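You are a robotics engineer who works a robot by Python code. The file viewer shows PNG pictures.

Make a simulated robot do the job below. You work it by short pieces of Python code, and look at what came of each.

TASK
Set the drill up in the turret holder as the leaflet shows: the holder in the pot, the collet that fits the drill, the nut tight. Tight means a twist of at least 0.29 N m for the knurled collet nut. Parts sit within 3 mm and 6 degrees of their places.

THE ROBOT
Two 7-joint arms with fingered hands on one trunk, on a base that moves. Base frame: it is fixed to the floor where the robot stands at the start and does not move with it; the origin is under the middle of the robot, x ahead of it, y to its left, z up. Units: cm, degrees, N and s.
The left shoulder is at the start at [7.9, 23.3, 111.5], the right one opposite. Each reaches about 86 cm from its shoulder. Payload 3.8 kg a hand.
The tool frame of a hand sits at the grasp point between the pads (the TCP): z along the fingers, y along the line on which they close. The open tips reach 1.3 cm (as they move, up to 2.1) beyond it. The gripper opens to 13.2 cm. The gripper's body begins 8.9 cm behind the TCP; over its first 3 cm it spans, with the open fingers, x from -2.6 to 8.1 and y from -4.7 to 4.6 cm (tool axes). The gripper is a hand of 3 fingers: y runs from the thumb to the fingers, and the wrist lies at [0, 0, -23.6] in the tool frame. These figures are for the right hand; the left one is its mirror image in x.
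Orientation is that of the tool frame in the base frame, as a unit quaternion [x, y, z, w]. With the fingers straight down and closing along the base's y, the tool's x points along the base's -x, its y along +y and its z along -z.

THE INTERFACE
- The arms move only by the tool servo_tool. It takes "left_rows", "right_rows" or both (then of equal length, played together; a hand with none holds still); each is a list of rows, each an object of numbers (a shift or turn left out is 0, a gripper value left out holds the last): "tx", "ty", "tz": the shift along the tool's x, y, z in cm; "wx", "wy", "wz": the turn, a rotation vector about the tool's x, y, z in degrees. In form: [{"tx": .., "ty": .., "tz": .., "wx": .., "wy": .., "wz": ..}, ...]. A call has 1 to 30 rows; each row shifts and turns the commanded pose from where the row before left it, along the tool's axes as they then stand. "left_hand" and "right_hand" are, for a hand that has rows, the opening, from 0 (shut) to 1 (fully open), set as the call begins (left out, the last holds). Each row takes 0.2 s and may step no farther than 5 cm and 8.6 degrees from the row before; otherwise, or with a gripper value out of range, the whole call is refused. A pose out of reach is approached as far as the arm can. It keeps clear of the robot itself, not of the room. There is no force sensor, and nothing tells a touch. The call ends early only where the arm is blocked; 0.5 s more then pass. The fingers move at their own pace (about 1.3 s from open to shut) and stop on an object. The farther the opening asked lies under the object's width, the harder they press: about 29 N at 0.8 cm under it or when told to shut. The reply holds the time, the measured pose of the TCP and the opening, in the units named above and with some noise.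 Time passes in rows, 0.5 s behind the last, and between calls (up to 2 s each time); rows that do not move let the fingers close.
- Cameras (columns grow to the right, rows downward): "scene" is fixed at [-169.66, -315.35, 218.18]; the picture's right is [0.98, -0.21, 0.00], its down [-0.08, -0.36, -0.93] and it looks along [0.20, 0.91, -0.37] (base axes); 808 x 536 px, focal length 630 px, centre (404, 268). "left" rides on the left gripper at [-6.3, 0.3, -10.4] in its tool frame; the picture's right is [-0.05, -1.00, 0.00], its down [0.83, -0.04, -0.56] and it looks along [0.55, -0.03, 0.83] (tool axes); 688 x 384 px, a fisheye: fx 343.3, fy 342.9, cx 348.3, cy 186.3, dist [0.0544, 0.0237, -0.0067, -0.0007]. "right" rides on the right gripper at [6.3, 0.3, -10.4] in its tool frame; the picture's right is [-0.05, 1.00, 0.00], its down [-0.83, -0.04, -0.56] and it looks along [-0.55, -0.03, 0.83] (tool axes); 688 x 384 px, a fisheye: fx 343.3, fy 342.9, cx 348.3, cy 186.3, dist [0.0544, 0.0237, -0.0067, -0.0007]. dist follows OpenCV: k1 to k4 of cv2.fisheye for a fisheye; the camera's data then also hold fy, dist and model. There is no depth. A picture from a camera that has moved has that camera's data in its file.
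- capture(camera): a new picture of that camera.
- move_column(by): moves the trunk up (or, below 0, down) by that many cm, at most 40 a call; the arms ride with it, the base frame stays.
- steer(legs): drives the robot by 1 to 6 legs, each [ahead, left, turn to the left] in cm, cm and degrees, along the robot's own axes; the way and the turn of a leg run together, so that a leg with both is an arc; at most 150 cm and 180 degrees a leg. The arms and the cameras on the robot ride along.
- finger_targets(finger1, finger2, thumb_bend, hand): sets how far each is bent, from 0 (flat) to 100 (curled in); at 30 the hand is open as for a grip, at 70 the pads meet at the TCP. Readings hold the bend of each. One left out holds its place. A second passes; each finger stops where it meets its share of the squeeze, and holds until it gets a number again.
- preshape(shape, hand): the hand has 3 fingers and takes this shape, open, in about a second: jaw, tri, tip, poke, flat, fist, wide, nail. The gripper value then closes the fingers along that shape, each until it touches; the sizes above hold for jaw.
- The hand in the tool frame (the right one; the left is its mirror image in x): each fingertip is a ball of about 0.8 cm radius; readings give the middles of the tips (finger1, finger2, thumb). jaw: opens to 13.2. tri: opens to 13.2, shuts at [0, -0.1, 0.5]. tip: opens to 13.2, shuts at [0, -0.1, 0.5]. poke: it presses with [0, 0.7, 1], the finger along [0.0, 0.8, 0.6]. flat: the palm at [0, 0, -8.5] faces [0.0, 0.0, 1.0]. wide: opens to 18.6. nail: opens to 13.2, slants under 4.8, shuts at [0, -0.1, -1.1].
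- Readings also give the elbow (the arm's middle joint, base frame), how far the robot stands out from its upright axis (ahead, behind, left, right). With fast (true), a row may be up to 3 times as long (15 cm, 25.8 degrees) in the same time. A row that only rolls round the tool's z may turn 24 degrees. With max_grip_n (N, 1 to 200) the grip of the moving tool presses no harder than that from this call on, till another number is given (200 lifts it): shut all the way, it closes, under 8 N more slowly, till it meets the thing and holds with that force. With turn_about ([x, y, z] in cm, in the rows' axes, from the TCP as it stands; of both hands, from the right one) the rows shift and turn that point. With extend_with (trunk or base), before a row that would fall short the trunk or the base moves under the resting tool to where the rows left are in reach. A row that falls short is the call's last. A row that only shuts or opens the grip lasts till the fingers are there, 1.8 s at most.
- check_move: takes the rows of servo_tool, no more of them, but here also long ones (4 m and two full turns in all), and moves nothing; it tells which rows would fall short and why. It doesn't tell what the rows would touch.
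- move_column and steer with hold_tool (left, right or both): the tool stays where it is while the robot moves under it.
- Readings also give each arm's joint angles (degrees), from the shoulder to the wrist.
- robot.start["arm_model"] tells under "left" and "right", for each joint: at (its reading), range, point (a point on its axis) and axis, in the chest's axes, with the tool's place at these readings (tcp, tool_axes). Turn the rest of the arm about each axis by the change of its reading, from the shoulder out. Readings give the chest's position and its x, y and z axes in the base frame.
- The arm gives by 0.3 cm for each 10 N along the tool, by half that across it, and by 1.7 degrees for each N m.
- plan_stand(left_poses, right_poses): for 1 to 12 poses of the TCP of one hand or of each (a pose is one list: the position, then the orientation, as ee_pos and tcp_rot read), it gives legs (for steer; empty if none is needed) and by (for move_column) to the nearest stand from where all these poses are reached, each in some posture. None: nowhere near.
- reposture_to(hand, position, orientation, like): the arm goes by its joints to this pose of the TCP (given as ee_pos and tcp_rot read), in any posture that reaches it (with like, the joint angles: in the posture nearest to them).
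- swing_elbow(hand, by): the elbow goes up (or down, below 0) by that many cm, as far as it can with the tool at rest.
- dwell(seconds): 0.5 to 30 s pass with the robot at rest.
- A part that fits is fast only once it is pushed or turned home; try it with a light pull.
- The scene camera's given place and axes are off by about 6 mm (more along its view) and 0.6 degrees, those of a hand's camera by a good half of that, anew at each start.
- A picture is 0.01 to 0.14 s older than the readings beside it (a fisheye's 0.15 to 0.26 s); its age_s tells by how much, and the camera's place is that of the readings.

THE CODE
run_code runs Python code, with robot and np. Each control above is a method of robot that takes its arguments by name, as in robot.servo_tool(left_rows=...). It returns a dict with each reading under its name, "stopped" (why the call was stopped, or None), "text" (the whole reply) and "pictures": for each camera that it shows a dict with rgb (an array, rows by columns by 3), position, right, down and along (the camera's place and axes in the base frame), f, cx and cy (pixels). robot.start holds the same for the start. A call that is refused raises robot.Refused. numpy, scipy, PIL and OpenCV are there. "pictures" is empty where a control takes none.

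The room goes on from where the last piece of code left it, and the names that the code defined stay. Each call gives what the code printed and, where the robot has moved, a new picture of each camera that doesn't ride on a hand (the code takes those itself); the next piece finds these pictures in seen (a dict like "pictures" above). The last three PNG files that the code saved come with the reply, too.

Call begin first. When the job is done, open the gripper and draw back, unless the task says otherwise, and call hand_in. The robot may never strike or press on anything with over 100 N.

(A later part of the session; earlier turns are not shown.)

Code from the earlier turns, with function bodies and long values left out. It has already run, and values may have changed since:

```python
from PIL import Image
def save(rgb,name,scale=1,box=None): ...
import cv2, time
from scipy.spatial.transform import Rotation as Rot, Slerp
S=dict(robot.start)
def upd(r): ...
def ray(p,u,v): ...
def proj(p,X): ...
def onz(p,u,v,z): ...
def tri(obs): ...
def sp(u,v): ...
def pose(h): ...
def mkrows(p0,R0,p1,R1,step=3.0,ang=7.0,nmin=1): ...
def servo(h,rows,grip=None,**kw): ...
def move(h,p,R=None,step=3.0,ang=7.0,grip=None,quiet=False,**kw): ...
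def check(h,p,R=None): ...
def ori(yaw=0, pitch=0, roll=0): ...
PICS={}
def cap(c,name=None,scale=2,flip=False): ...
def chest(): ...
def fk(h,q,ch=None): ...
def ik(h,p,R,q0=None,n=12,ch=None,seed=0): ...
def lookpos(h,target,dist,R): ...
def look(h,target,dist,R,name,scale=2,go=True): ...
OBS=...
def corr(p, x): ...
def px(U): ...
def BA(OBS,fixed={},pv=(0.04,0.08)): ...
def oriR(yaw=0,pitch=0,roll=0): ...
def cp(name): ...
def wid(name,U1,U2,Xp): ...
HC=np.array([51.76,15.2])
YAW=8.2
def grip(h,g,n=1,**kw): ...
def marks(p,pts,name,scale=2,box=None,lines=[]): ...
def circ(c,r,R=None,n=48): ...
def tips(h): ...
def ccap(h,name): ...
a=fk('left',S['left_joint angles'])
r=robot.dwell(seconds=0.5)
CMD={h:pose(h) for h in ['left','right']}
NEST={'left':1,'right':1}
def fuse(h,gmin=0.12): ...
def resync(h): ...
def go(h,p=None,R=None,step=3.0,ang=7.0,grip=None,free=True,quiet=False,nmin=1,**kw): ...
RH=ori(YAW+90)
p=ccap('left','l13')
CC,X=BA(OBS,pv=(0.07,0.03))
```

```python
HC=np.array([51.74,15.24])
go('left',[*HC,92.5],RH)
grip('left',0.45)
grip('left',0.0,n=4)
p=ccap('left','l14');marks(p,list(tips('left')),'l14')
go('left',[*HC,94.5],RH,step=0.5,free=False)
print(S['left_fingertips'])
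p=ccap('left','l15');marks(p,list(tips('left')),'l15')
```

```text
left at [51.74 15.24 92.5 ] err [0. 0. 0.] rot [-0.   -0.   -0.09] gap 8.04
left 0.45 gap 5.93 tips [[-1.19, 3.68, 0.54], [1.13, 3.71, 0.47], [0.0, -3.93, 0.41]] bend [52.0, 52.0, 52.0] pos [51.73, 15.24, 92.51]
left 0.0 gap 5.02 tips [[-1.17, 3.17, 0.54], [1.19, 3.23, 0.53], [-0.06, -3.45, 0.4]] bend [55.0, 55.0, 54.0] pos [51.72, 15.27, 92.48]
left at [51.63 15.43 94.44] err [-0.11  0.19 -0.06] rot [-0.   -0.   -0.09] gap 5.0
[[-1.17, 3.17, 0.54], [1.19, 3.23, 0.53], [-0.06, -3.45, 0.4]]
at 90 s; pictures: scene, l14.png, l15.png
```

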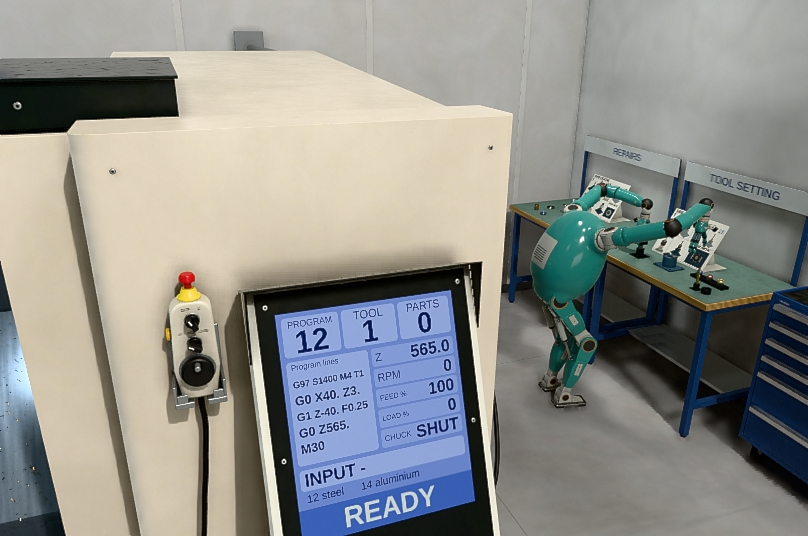

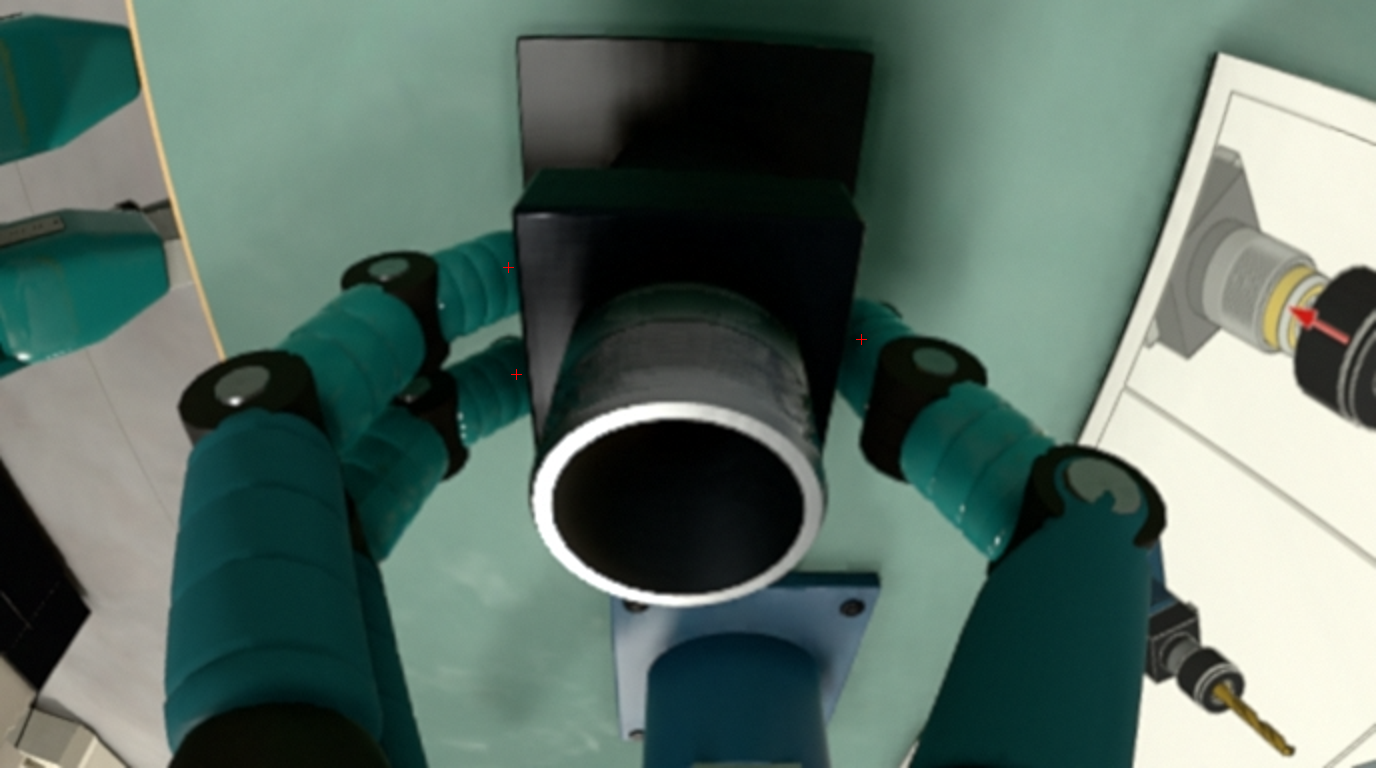

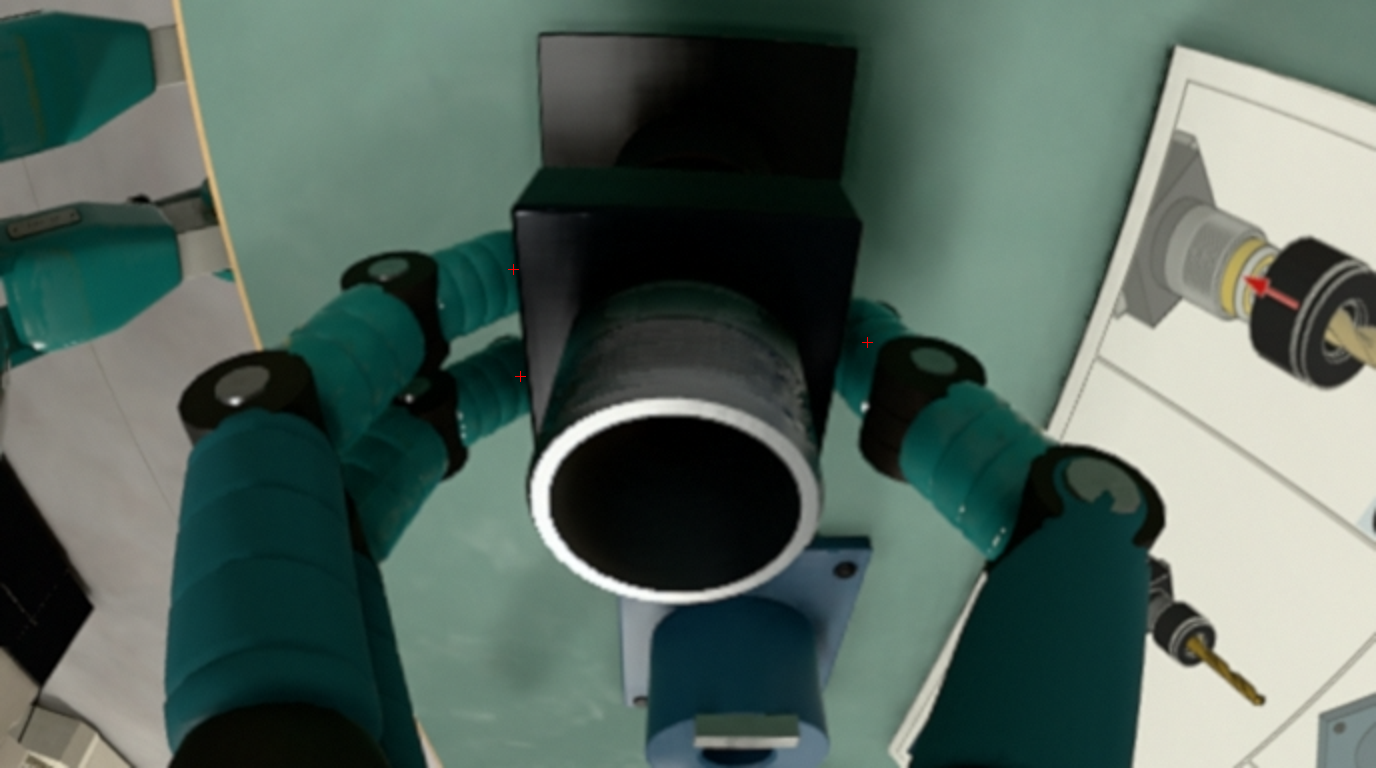

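```python
go('left',[*HC,103],RH,step=1.0,free=False)
POT=np.array([57.88,-6.1,91.87])
Ro=ori(50,36);po=lookpos('right',POT+[0,0,3],28,Ro);print(po)
check('right',po,Ro)
print(ik('right',po,Ro,S['right_joint angles'],n=1))
```

```text
left at [ 51.67  15.38 103.07] err [-0.07  0.14  0.07] rot [-0.   -0.   -0.09] gap 1.69
[ 47.84 -17.32  99.86]
every row is in reach
right fingertips at the last pose, as now bent (base frame): [[41.7, -13.0, 98.9], [43.0, -11.5, 100.3], [53.7, -21.8, 99.6]]
[(np.float64(16.256570136540873), array([ 86.25,  91.2 , -45.23, 127.74, -82.72,  60.46, 102.17]), array([ 21.93, -52.3 , 115.25]))]
at 92 s; pictures: scene
```

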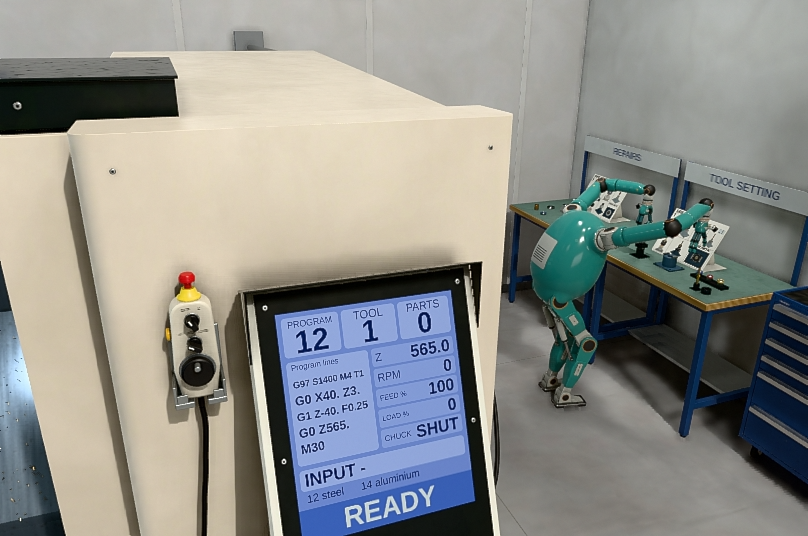

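```python
print(S['left_fingertips'],S['left_bend'])
p=ccap('left','l16');marks(p,list(tips('left'))+[X[k] for k in ['fa','fb','fc','fd','rim','A','C','H','a','b','c','d','Bl']],'l16')
print(S['left_finger_gap'])
save(seen['scene']['rgb'],'scene.png',8,(600,190,730,290))
```

```text
[[-1.18, 0.52, -0.06], [1.24, 0.49, -0.04], [0.02, -0.15, -0.53]] [73.0, 73.0, 68.0]
1.69
at 92 s; pictures: l16.png, scene.png
```

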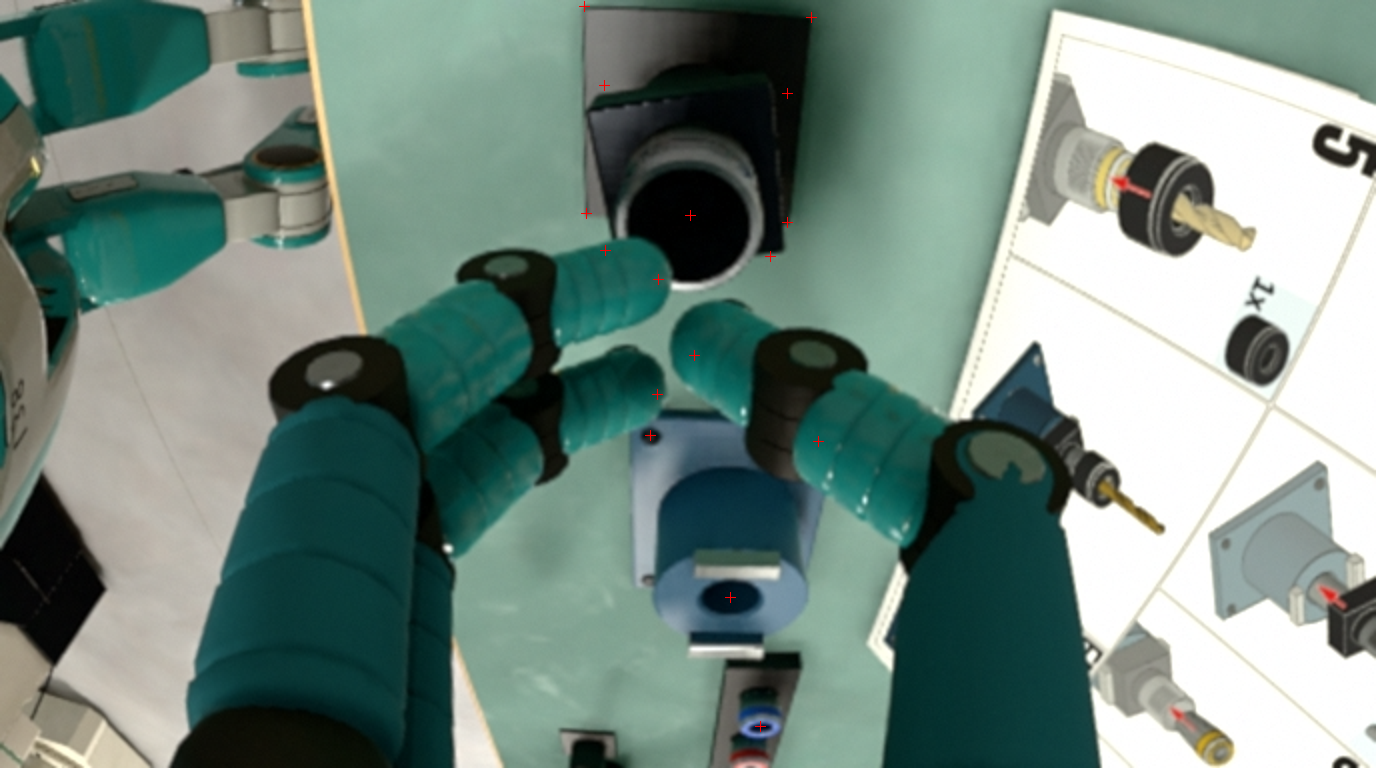

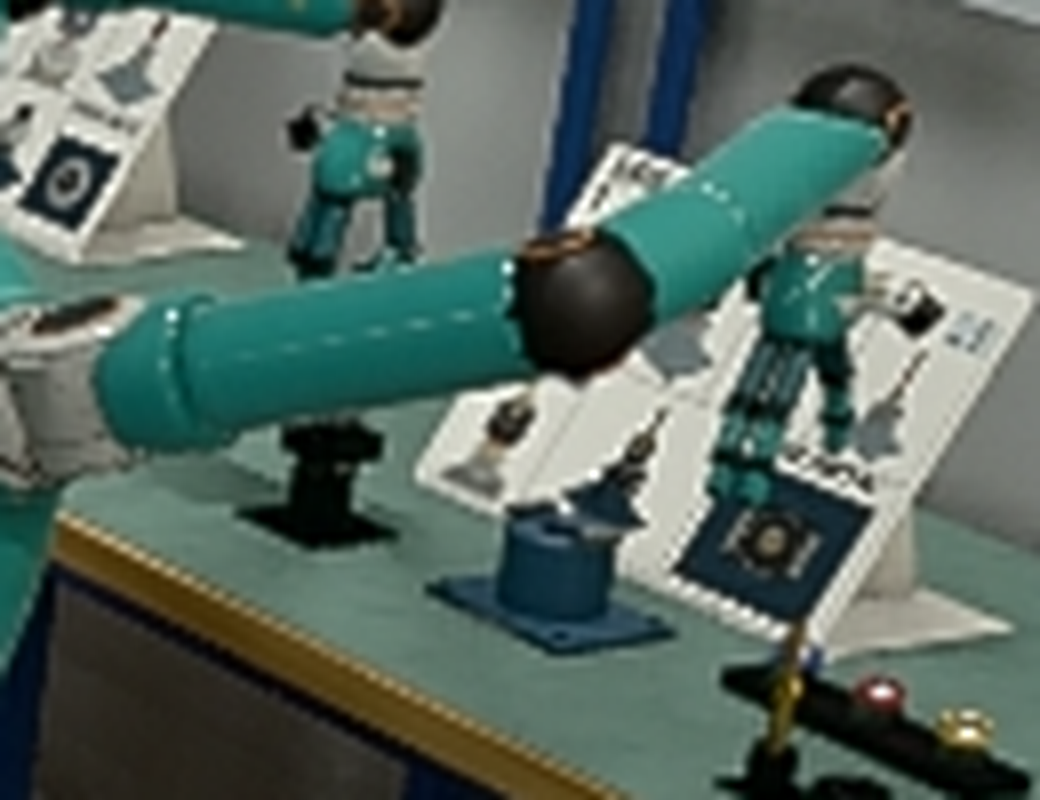

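```python
def ccap(h,name,wait=True):
    if wait: upd(robot.dwell(seconds=0.5))
    cap(h,name,0);return cp(name)
grip('left',0.62)
p=ccap('left','l17');marks(p,[X[k] for k in ['fa','fb','fc','fd','rim','A','C','H','a','b','c','d','Bl']],'l17')
Ro=ori(75,40);po=lookpos('right',[51.7,15.2,93],29,Ro);print(po)
check('right',po,Ro)
print(ik('right',po,Ro,S['right_joint angles'],n=1))
```

```text
left 0.62 gap 8.12 tips [[-1.17, 4.73, 0.57], [1.24, 4.9, 0.53], [-0.08, -5.03, 0.54]] bend [46.0, 45.0, 46.0] pos [51.57, 15.17, 103.02]
[46.98 -0.43 97.21]
every row is in reach
right fingertips at the last pose, as now bent (base frame): [[39.7, 0.9, 96.2], [40.2, 2.7, 97.8], [54.3, -2.1, 97.0]]
[(np.float64(24.65974645880094), array([101.3 ,  66.05, -63.3 , 119.34, -85.25,  54.03,  92.1 ]), array([ 33.37, -43.3 , 112.92]))]
at 94 s; pictures: scene, l17.png
```

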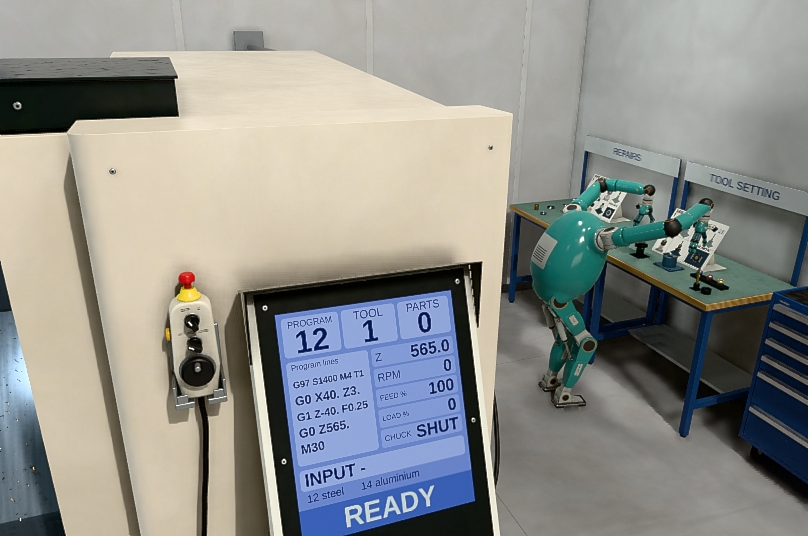

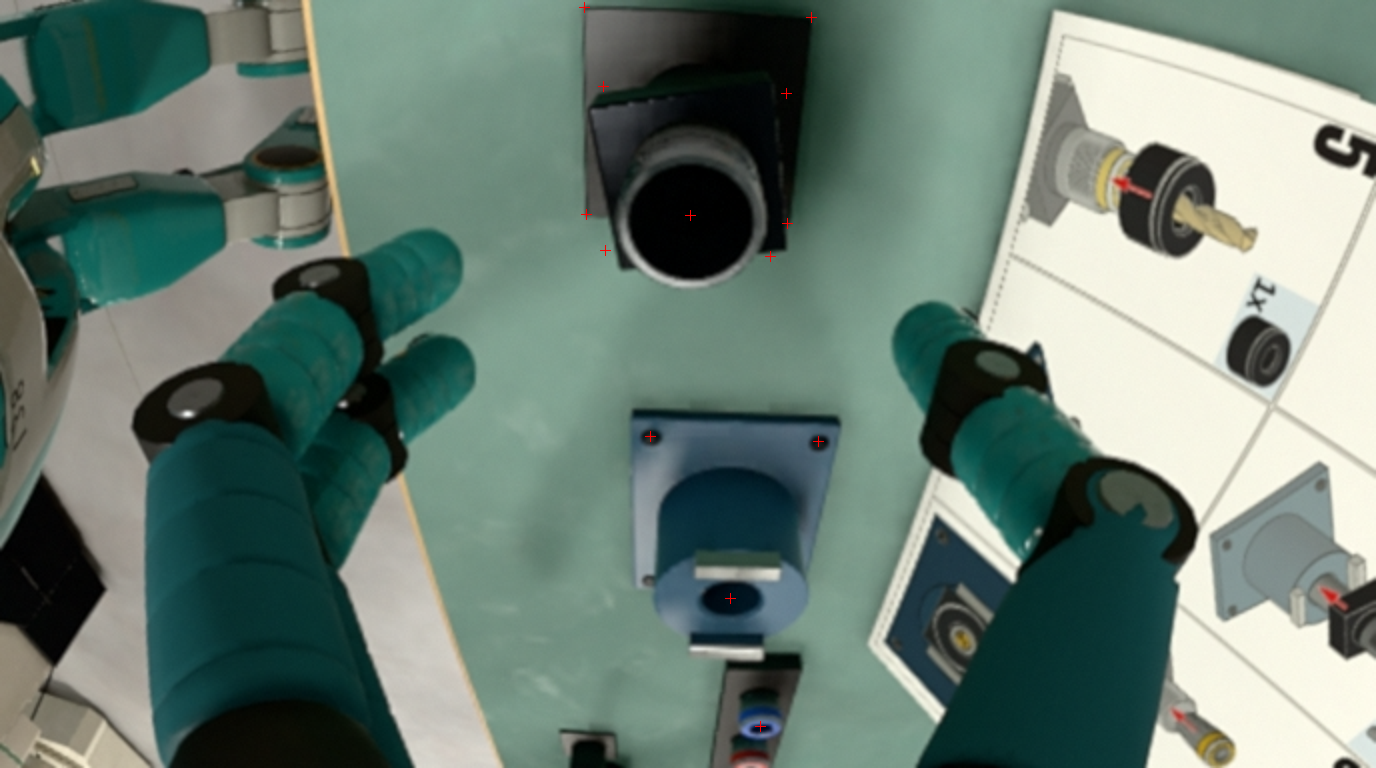

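```python
resync('right')
Ro=ori(65,42);po=lookpos('right',[51.7,15.2,92],30,Ro);print(po)
go('right',[45,-20,107],ori(80,20))
go('right',po+[0,0,6],Ro)
go('right',po,Ro)
print(S['right_joint angles'])
p=ccap('right','r7');marks(p,[X[k] for k in ['fa','fb','fc','fd','rim','A','C','H','a','b','c','d']],'r7')
def zoom(name,c,w=60,h=None,scale=8,pts=[],lines=[],gamma=1.0,flip=False,out=None,p=None):
    p=dict(p or cp(name));h=h or w
    u=proj(p,c) if len(c)==3 else np.array(c)
    box=(int(u[0]-w),int(u[1]-h),int(u[0]+w),int(u[1]+h))
    p['rgb']=255*(np.asarray(p['rgb'])/255.)**gamma
    out=out or name+'z'
    marks(p,pts,out,scale,box,lines)
    if flip: Image.open(out+'.png').rotate(180).save(out+'.png')
    print(out,'box',box,'scale',scale)
zoom('r7',[51.7,15.2,91],80,90,5,gamma=0.5,flip=True)
```

```text
[43.85 -0.36 95.88]
right at [ 45.14 -19.97 107.18] err [0.14 0.03 0.18] rot [ 0.23  0.38 -0.23] gap 13.2
right at [ 43.69  -0.29 101.93] err [-0.16  0.07  0.05] rot [-0.1   0.17 -0.23] gap 13.2
right at [43.89 -0.47 96.03] err [ 0.04 -0.11  0.15] rot [0.06 0.01 0.35] gap 13.2
[127.7, 71.0, -97.6, 131.9, -101.4, 33.3, 123.1]
r7z box (262, 82, 422, 262) scale 5
at 99 s; pictures: scene, r7.png, r7z.png
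```

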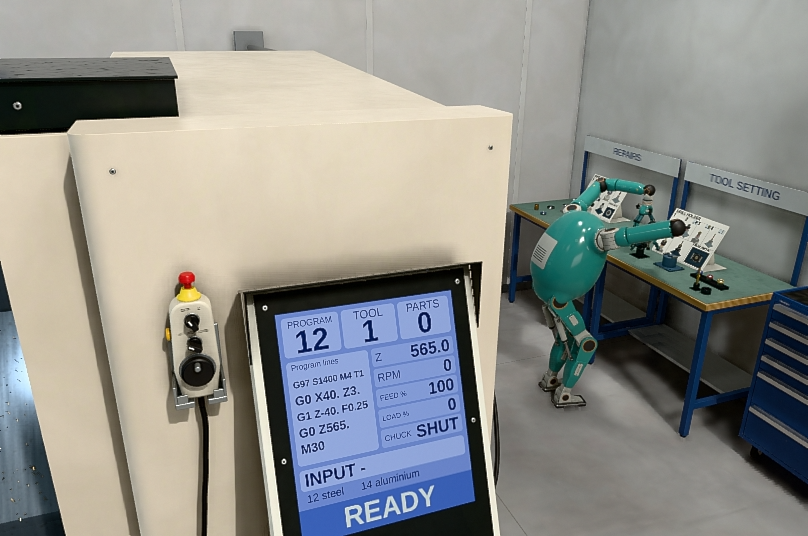

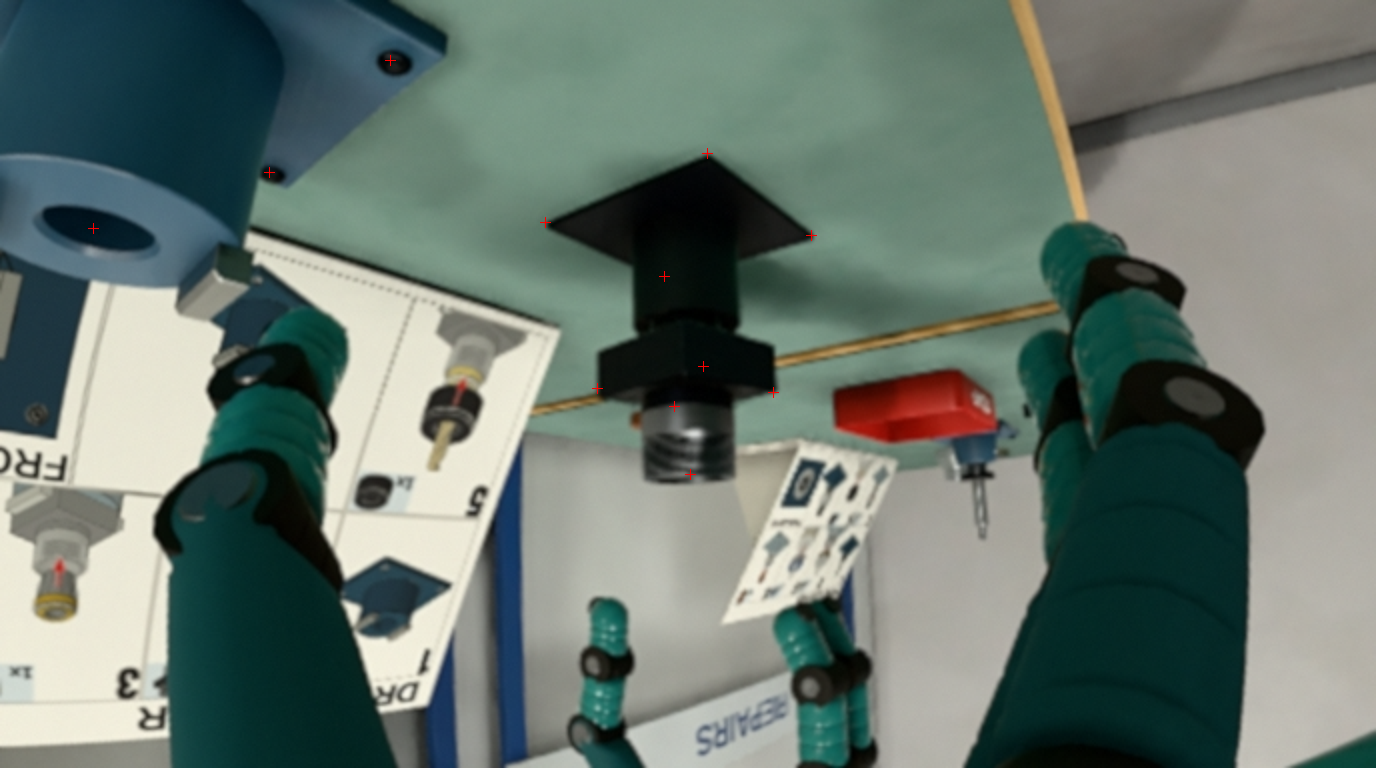

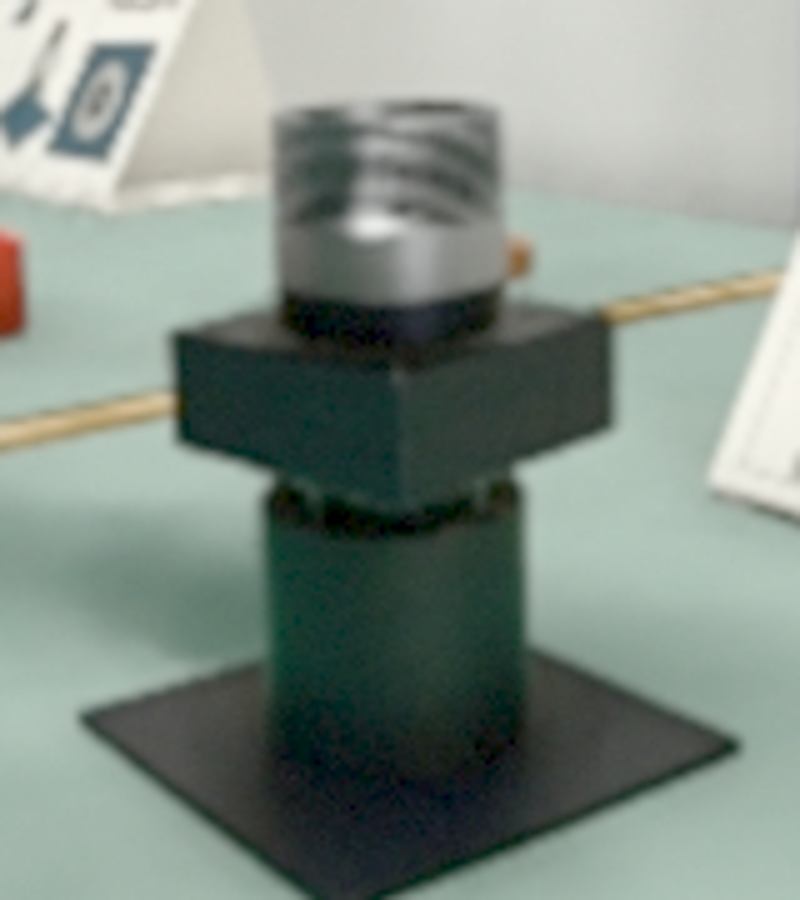

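```python
p=cp('l17')
F=np.array([onz(p,*px(u),92.92) for u in [(773,86),(787,249),(590,108),(621,269)]]);print(F,F.mean(0))
v=(F[0]-F[2])+(F[1]-F[3]);w=(F[0]-F[1])+(F[2]-F[3])
yaw2=(np.degrees(np.arctan2(v[1],v[0]))+np.degrees(np.arctan2(w[1],w[0]))-90)/2;print(yaw2,np.linalg.norm(v)/2,np.linalg.norm(w)/2)
print(onz(p,*px((692,222)),96.6))
HC2=F.mean(0)[:2];RH2=ori(yaw2+90)
go('left',[*HC2,99],RH2);go('left',[*HC2,95],RH2,step=1.5);go('left',[*HC2,92.3],RH2,step=1.0)
p=ccap('left','l18');marks(p,list(tips('left')),'l18')
p=ccap('right','r8',False);zoom('r8',[51.7,15.2,93],100,90,5,gamma=0.5,flip=True,pts=list(tips('left')))
```

```text
[[53.59 18.44 92.92]
 [55.32 13.34 92.92]
 [48.36 16.75 92.92]
 [50.08 11.56 92.92]] [51.84 15.03 92.92]
18.428540259936916 5.517569500750369 5.428192585944447
[51.82 15.09 96.6 ]
left at [51.68 15.2  98.86] err [-0.16  0.17 -0.14] rot [-0.   -0.    0.38] gap 8.12
left at [51.74 14.97 95.05] err [-0.1  -0.06  0.05] rot [-0.   -0.    0.22] gap 8.12
left at [51.63 14.93 92.43] err [-0.21 -0.1   0.13] rot [ 0.09 -0.07  0.22] gap 8.12
r8z box (243, 104, 443, 284) scale 5
at 102 s; pictures: scene, l18.png, r8z.png
```

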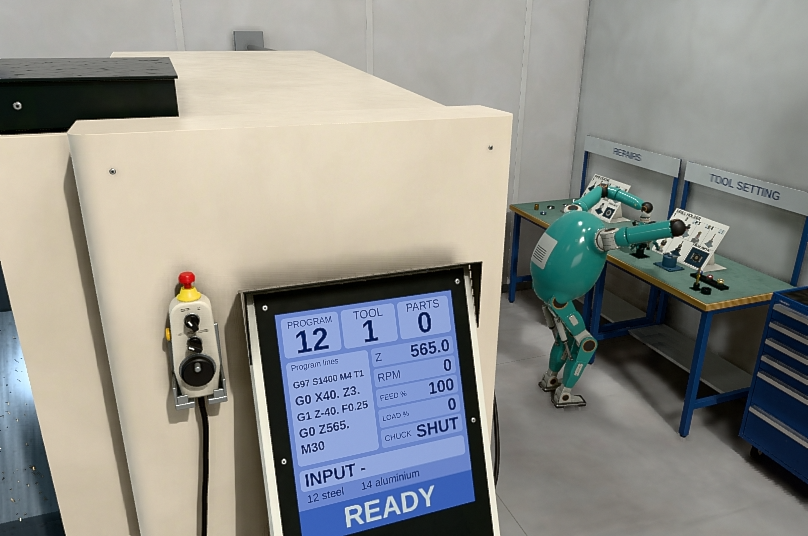

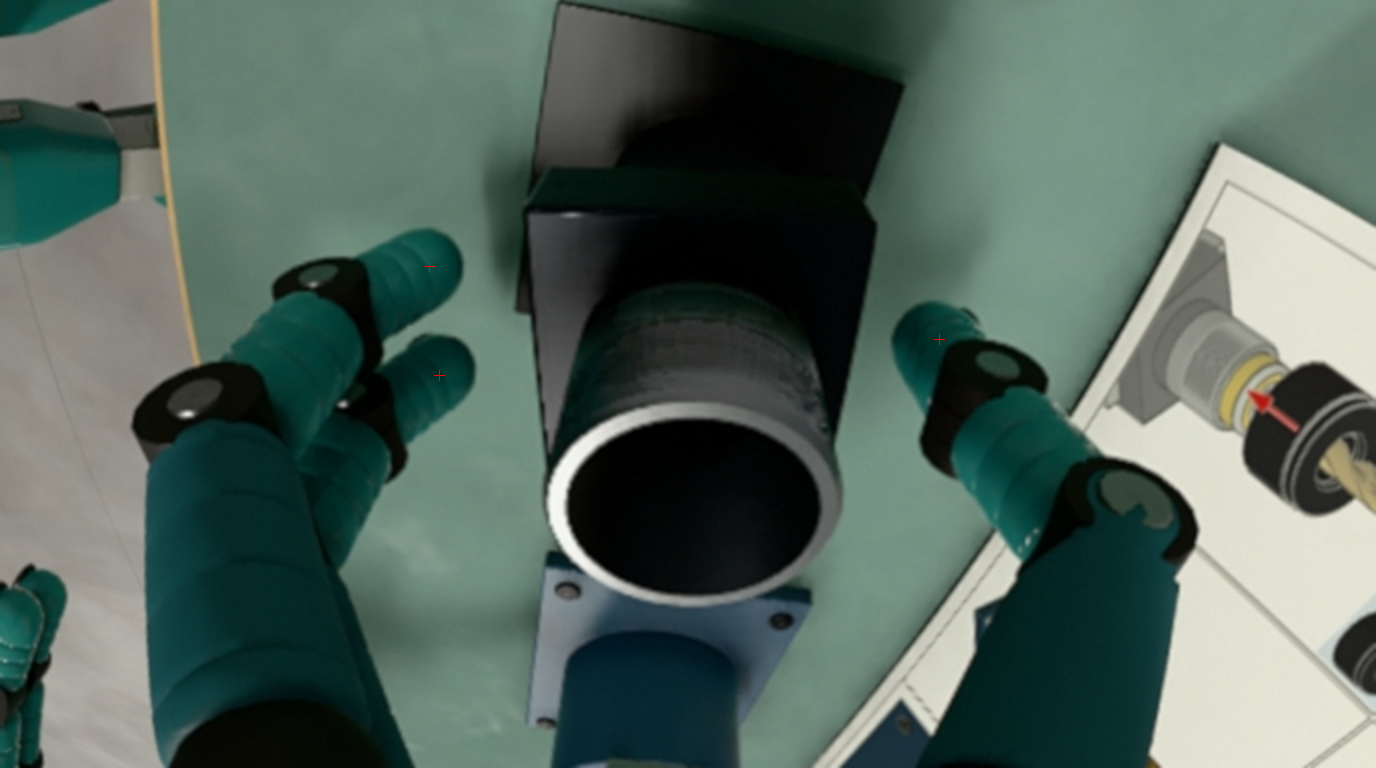

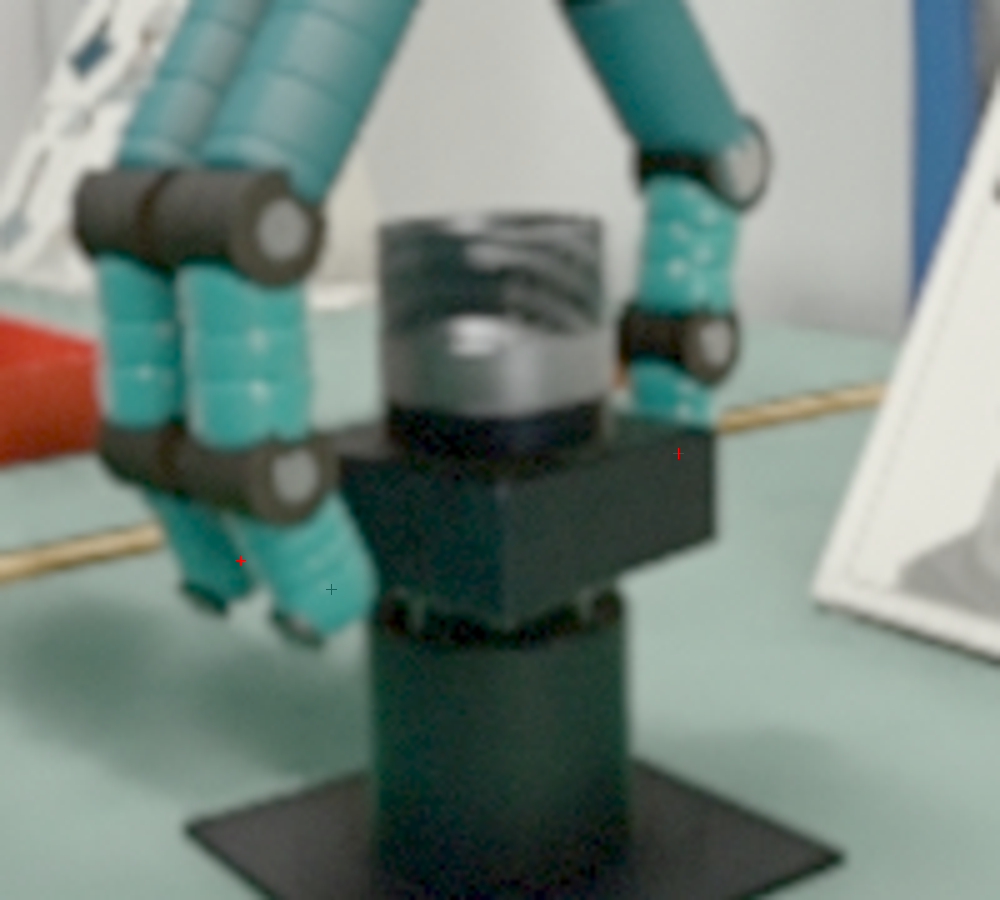

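```python
grip('left',0.45);r=grip('left',0.0,n=4);print(r['text'])
def both(tag,c,w=100,h=90,s=5,wait=True):
    p=ccap('left','l'+tag,wait);p=ccap('right','r'+tag,False)
    zoom('r'+tag,c,w,h,s,gamma=0.5,flip=True,pts=list(tips('left')))
both('19',[51.7,15.2,93])
h0=CMD['left'][0].copy()
go('left',h0+[0,0.12,1.0],step=0.3,free=False);print(S['left_fingertips'])
both('20',[51.7,15.2,93])
upd(robot.dwell(seconds=2));print(S['left_fingertips'],S['left_finger_gap'])
both('21',[51.7,15.2,93])
def strip(names,box,scale,out,gamma=0.7):
    ims=[255*(np.asarray(PICS[n]['rgb'])[box[1]:box[3],box[0]:box[2]]/255.)**gamma for n in names]
    save(np.hstack(ims),out+'.png',scale)
strip(['l19','l20','l21'],(220,70,460,320),2,'ls')
def shift(a,b,box):
    A=cv2.cvtColor(np.asarray(PICS[a]['rgb']).astype(np.uint8),cv2.COLOR_RGB2GRAY).astype(np.float32)[box[1]:box[3],box[0]:box[2]]
    B=cv2.cvtColor(np.asarray(PICS[b]['rgb']).astype(np.uint8),cv2.COLOR_RGB2GRAY).astype(np.float32)[box[1]:box[3],box[0]:box[2]]
    W=np.eye(2,3,dtype=np.float32);cc,W=cv2.findTransformECC(A,B,W,cv2.MOTION_AFFINE)
    c=np.array([(box[2]-box[0])/2,(box[3]-box[1])/2,1]);return W@c-c[:2],W[0,0],W[1,1]
print(shift('l19','l20',(268,180,412,270)),shift('l20','l21',(268,180,412,270)))
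```

```text
left 0.45 gap 6.01 tips [[-1.16, 3.72, 0.46], [1.28, 3.82, 0.48], [0.06, -3.86, 0.4]] bend [52.0, 52.0, 52.0] pos [51.61, 14.91, 92.47]
left 0.0 gap 5.01 tips [[-1.21, 3.19, 0.49], [1.14, 3.24, 0.51], [0.03, -3.46, 0.39]] bend [55.0, 55.0, 54.0] pos [51.71, 14.88, 92.33]
time_s: 105.3
left_ee_pos: [51.71, 14.88, 92.33]
left_tcp_rot: [0.812, -0.583, 0.0, 0.0]
left_finger_gap: 5.01
left_shape: jaw
left_bend: [55.0, 55.0, 54.0]
left_fingertips: [[-1.21, 3.19, 0.49], [1.14, 3.24, 0.51], [0.03, -3.46, 0.39]]
left_joint angles: [126.1, 62.1, -96.3, 99.1, -72.4, 77.9, 78.5]
left_elbow: [34.63, 38.91, 121.43]
right_ee_pos: [44.06, -0.34, 95.96]
right_tcp_rot: [-0.504, 0.786, 0.194, 0.302]
right_finger_gap: 13.2
right_shape: jaw
right_bend: [30.0, 30.0, 30.0]
right_fingertips: [[1.16, 7.39, 0.48], [-1.26, 7.43, 0.46], [0.03, -7.53, 0.36]]
right_joint angles: [127.8, 71.0, -97.6, 131.9, -101.3, 33.3, 123.0]
right_elbow: [31.68, -42.75, 122.19]
left joints allow a turn about the tool's z of: [250.0, -110.0]
trunk travel left (down, up): [-40.0, 8.2]
robot x, y, heading: [0.14, 0.14, 0.3]
stands out: [58.8, 28.0, 46.3, 50.0]
chest position: [3.37, 0.0, 110.0]
chest axes: [[0.9147, 0.0, -0.4042], [0.0, 1.0, -0.0001], [0.4042, 0.0001, 0.9147]]
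r19z box (243, 104, 443, 284) scale 5
left at [51.87 15.13 93.33] err [ 0.06 -0.    0.01] rot [-0.08 -0.08  0.19] gap 4.98
[[-1.21, 3.19, 0.49], [1.14, 3.24, 0.51], [0.03, -3.46, 0.39]]
r20z box (246, 106, 446, 286) scale 5
[[-1.21, 3.19, 0.49], [1.14, 3.24, 0.51], [0.03, -3.46, 0.39]] 4.98
r21z box (246, 106, 446, 286) scale 5
(array([-0.54, -2.9 ]), np.float32(0.9962414), np.float32(1.0136353)) (array([-0.02,  0.  ]), np.float32(1.0000362), np.float32(0.9991725))
at 110 s; pictures: scene, r20z.png, r21z.png, ls.png
```

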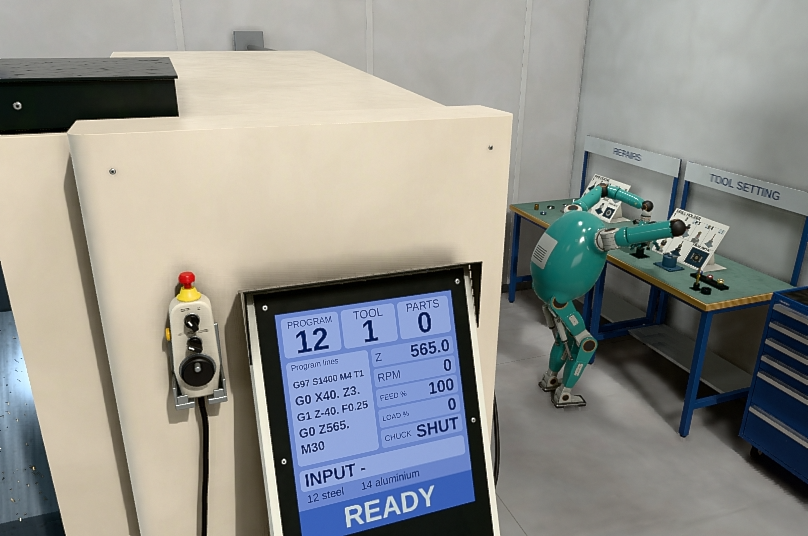

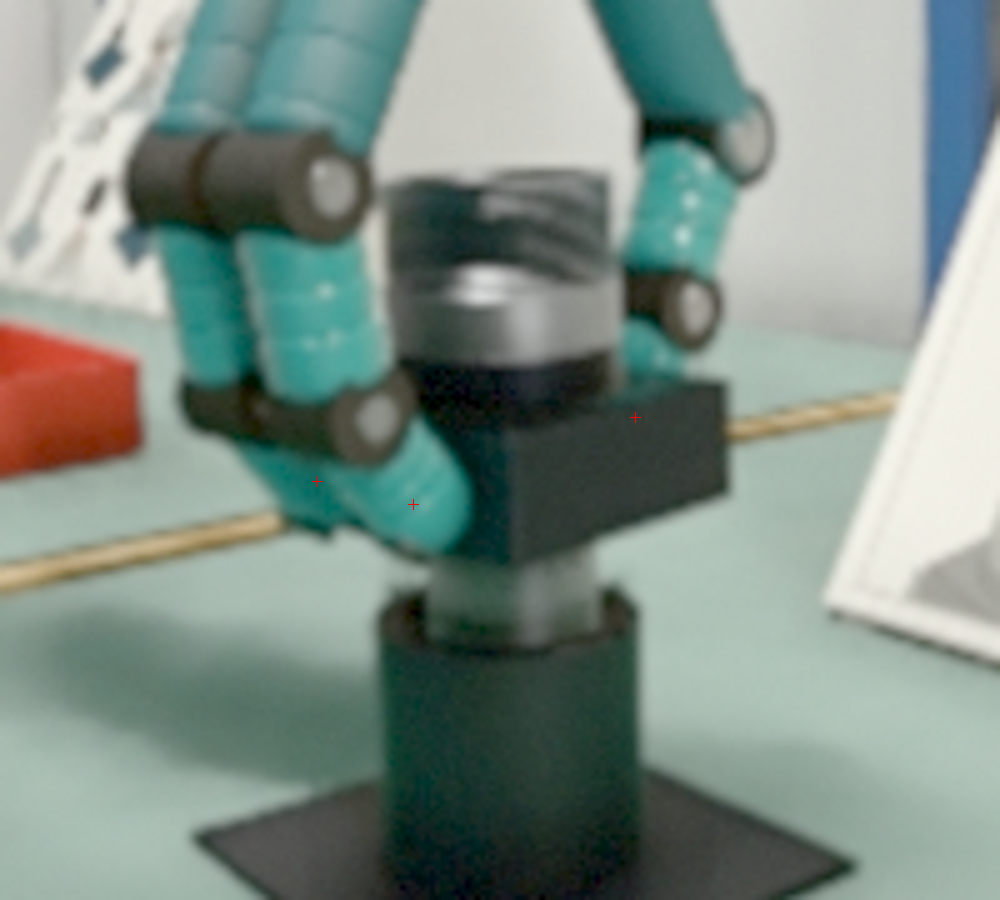

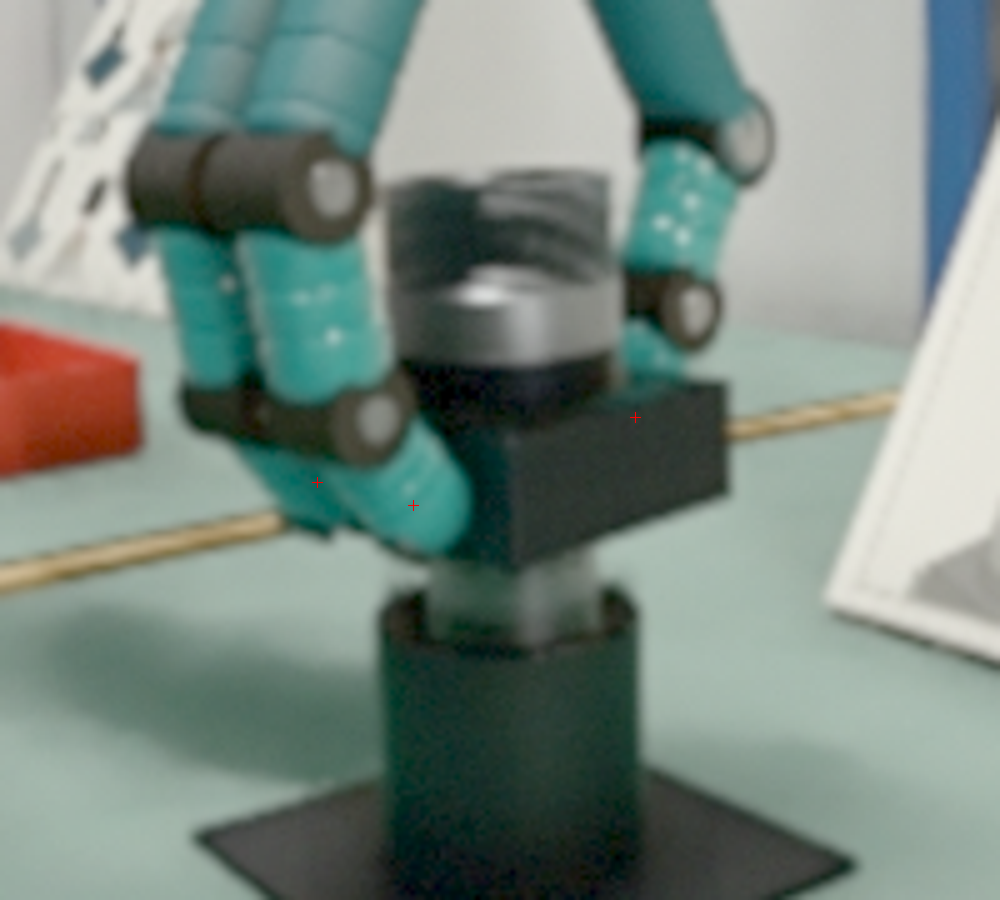

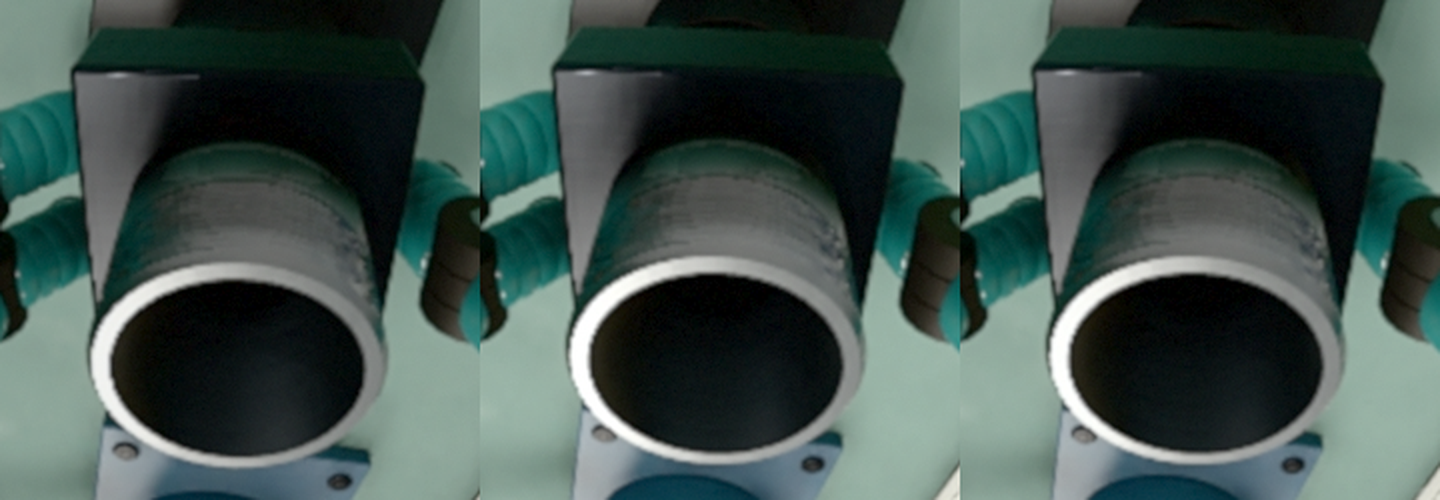

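```python
prev='l21'
for i in range(8):
    go('left',CMD['left'][0]+[0,0,0.7],step=0.2,free=False)
    n='l22_%d'%i;ccap('left',n);ccap('right','r22_%d'%i,False)
    s=shift(prev,n,(268,180,412,270));st=shift('l21',n,(268,180,412,270));print(i,s,st[0]);prev=n
    if np.linalg.norm(st[0])>3: break
zoom('r22_%d'%i,[51.7,15.2,95],100,100,5,gamma=0.5,flip=True)
strip(['l21',n],(200,60,480,330),2.4,'ls')
```

```text
left at [51.72 15.2  93.69] err [-0.09  0.07 -0.33] rot [-0.01  0.01  0.19] gap 4.98
0 (array([ 0.  , -0.06]), np.float32(1.0001571), np.float32(1.0010633)) [ 0.   -0.06]
left at [51.71 15.14 94.66] err [-0.1   0.01 -0.06] rot [-0.01  0.01  0.19] gap 4.98
1 (array([-0.02, -0.06]), np.float32(0.9994554), np.float32(1.0006995)) [-0.01 -0.13]
left at [51.74 15.21 95.29] err [-0.07  0.08 -0.13] rot [-0.01  0.01  0.19] gap 4.98
2 (array([-0.03, -0.07]), np.float32(0.9990772), np.float32(1.0017481)) [-0.02 -0.19]
left at [51.77 15.3  95.9 ] err [-0.04  0.17 -0.22] rot [-0.01  0.01  0.19] gap 4.96
3 (array([0.17, 1.06]), np.float32(0.9977659), np.float32(0.9896239)) [0.18 0.87]
left at [51.8  15.16 96.68] err [-0.01  0.03 -0.14] rot [-0.01  0.01  0.19] gap 4.95
4 (array([0.04, 0.  ]), np.float32(0.99992657), np.float32(0.9992534)) [0.2  0.86]
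left at [51.77 15.08 97.42] err [-0.04 -0.05 -0.1 ] rot [-0.01  0.01  0.19] gap 4.95
5 (array([ 0.05, -0.01]), np.float32(0.99974835), np.float32(1.0008553)) [0.26 0.86]
left at [51.8  15.14 97.84] err [-0.01  0.01 -0.38] rot [-0.01  0.01  0.19] gap 4.95
6 (array([-0.01, -0.04]), np.float32(1.0000223), np.float32(0.9985597)) [0.24 0.81]
left at [51.86 15.26 98.65] err [ 0.05  0.13 -0.27] rot [-0.01  0.01  0.19] gap 4.95
7 (array([-0.07, -0.07]), np.float32(0.9997887), np.float32(0.9984593)) [0.18 0.75]
r22_7z box (247, 119, 447, 319) scale 5
at 123 s; pictures: scene, r22_7z.png, ls.png
```

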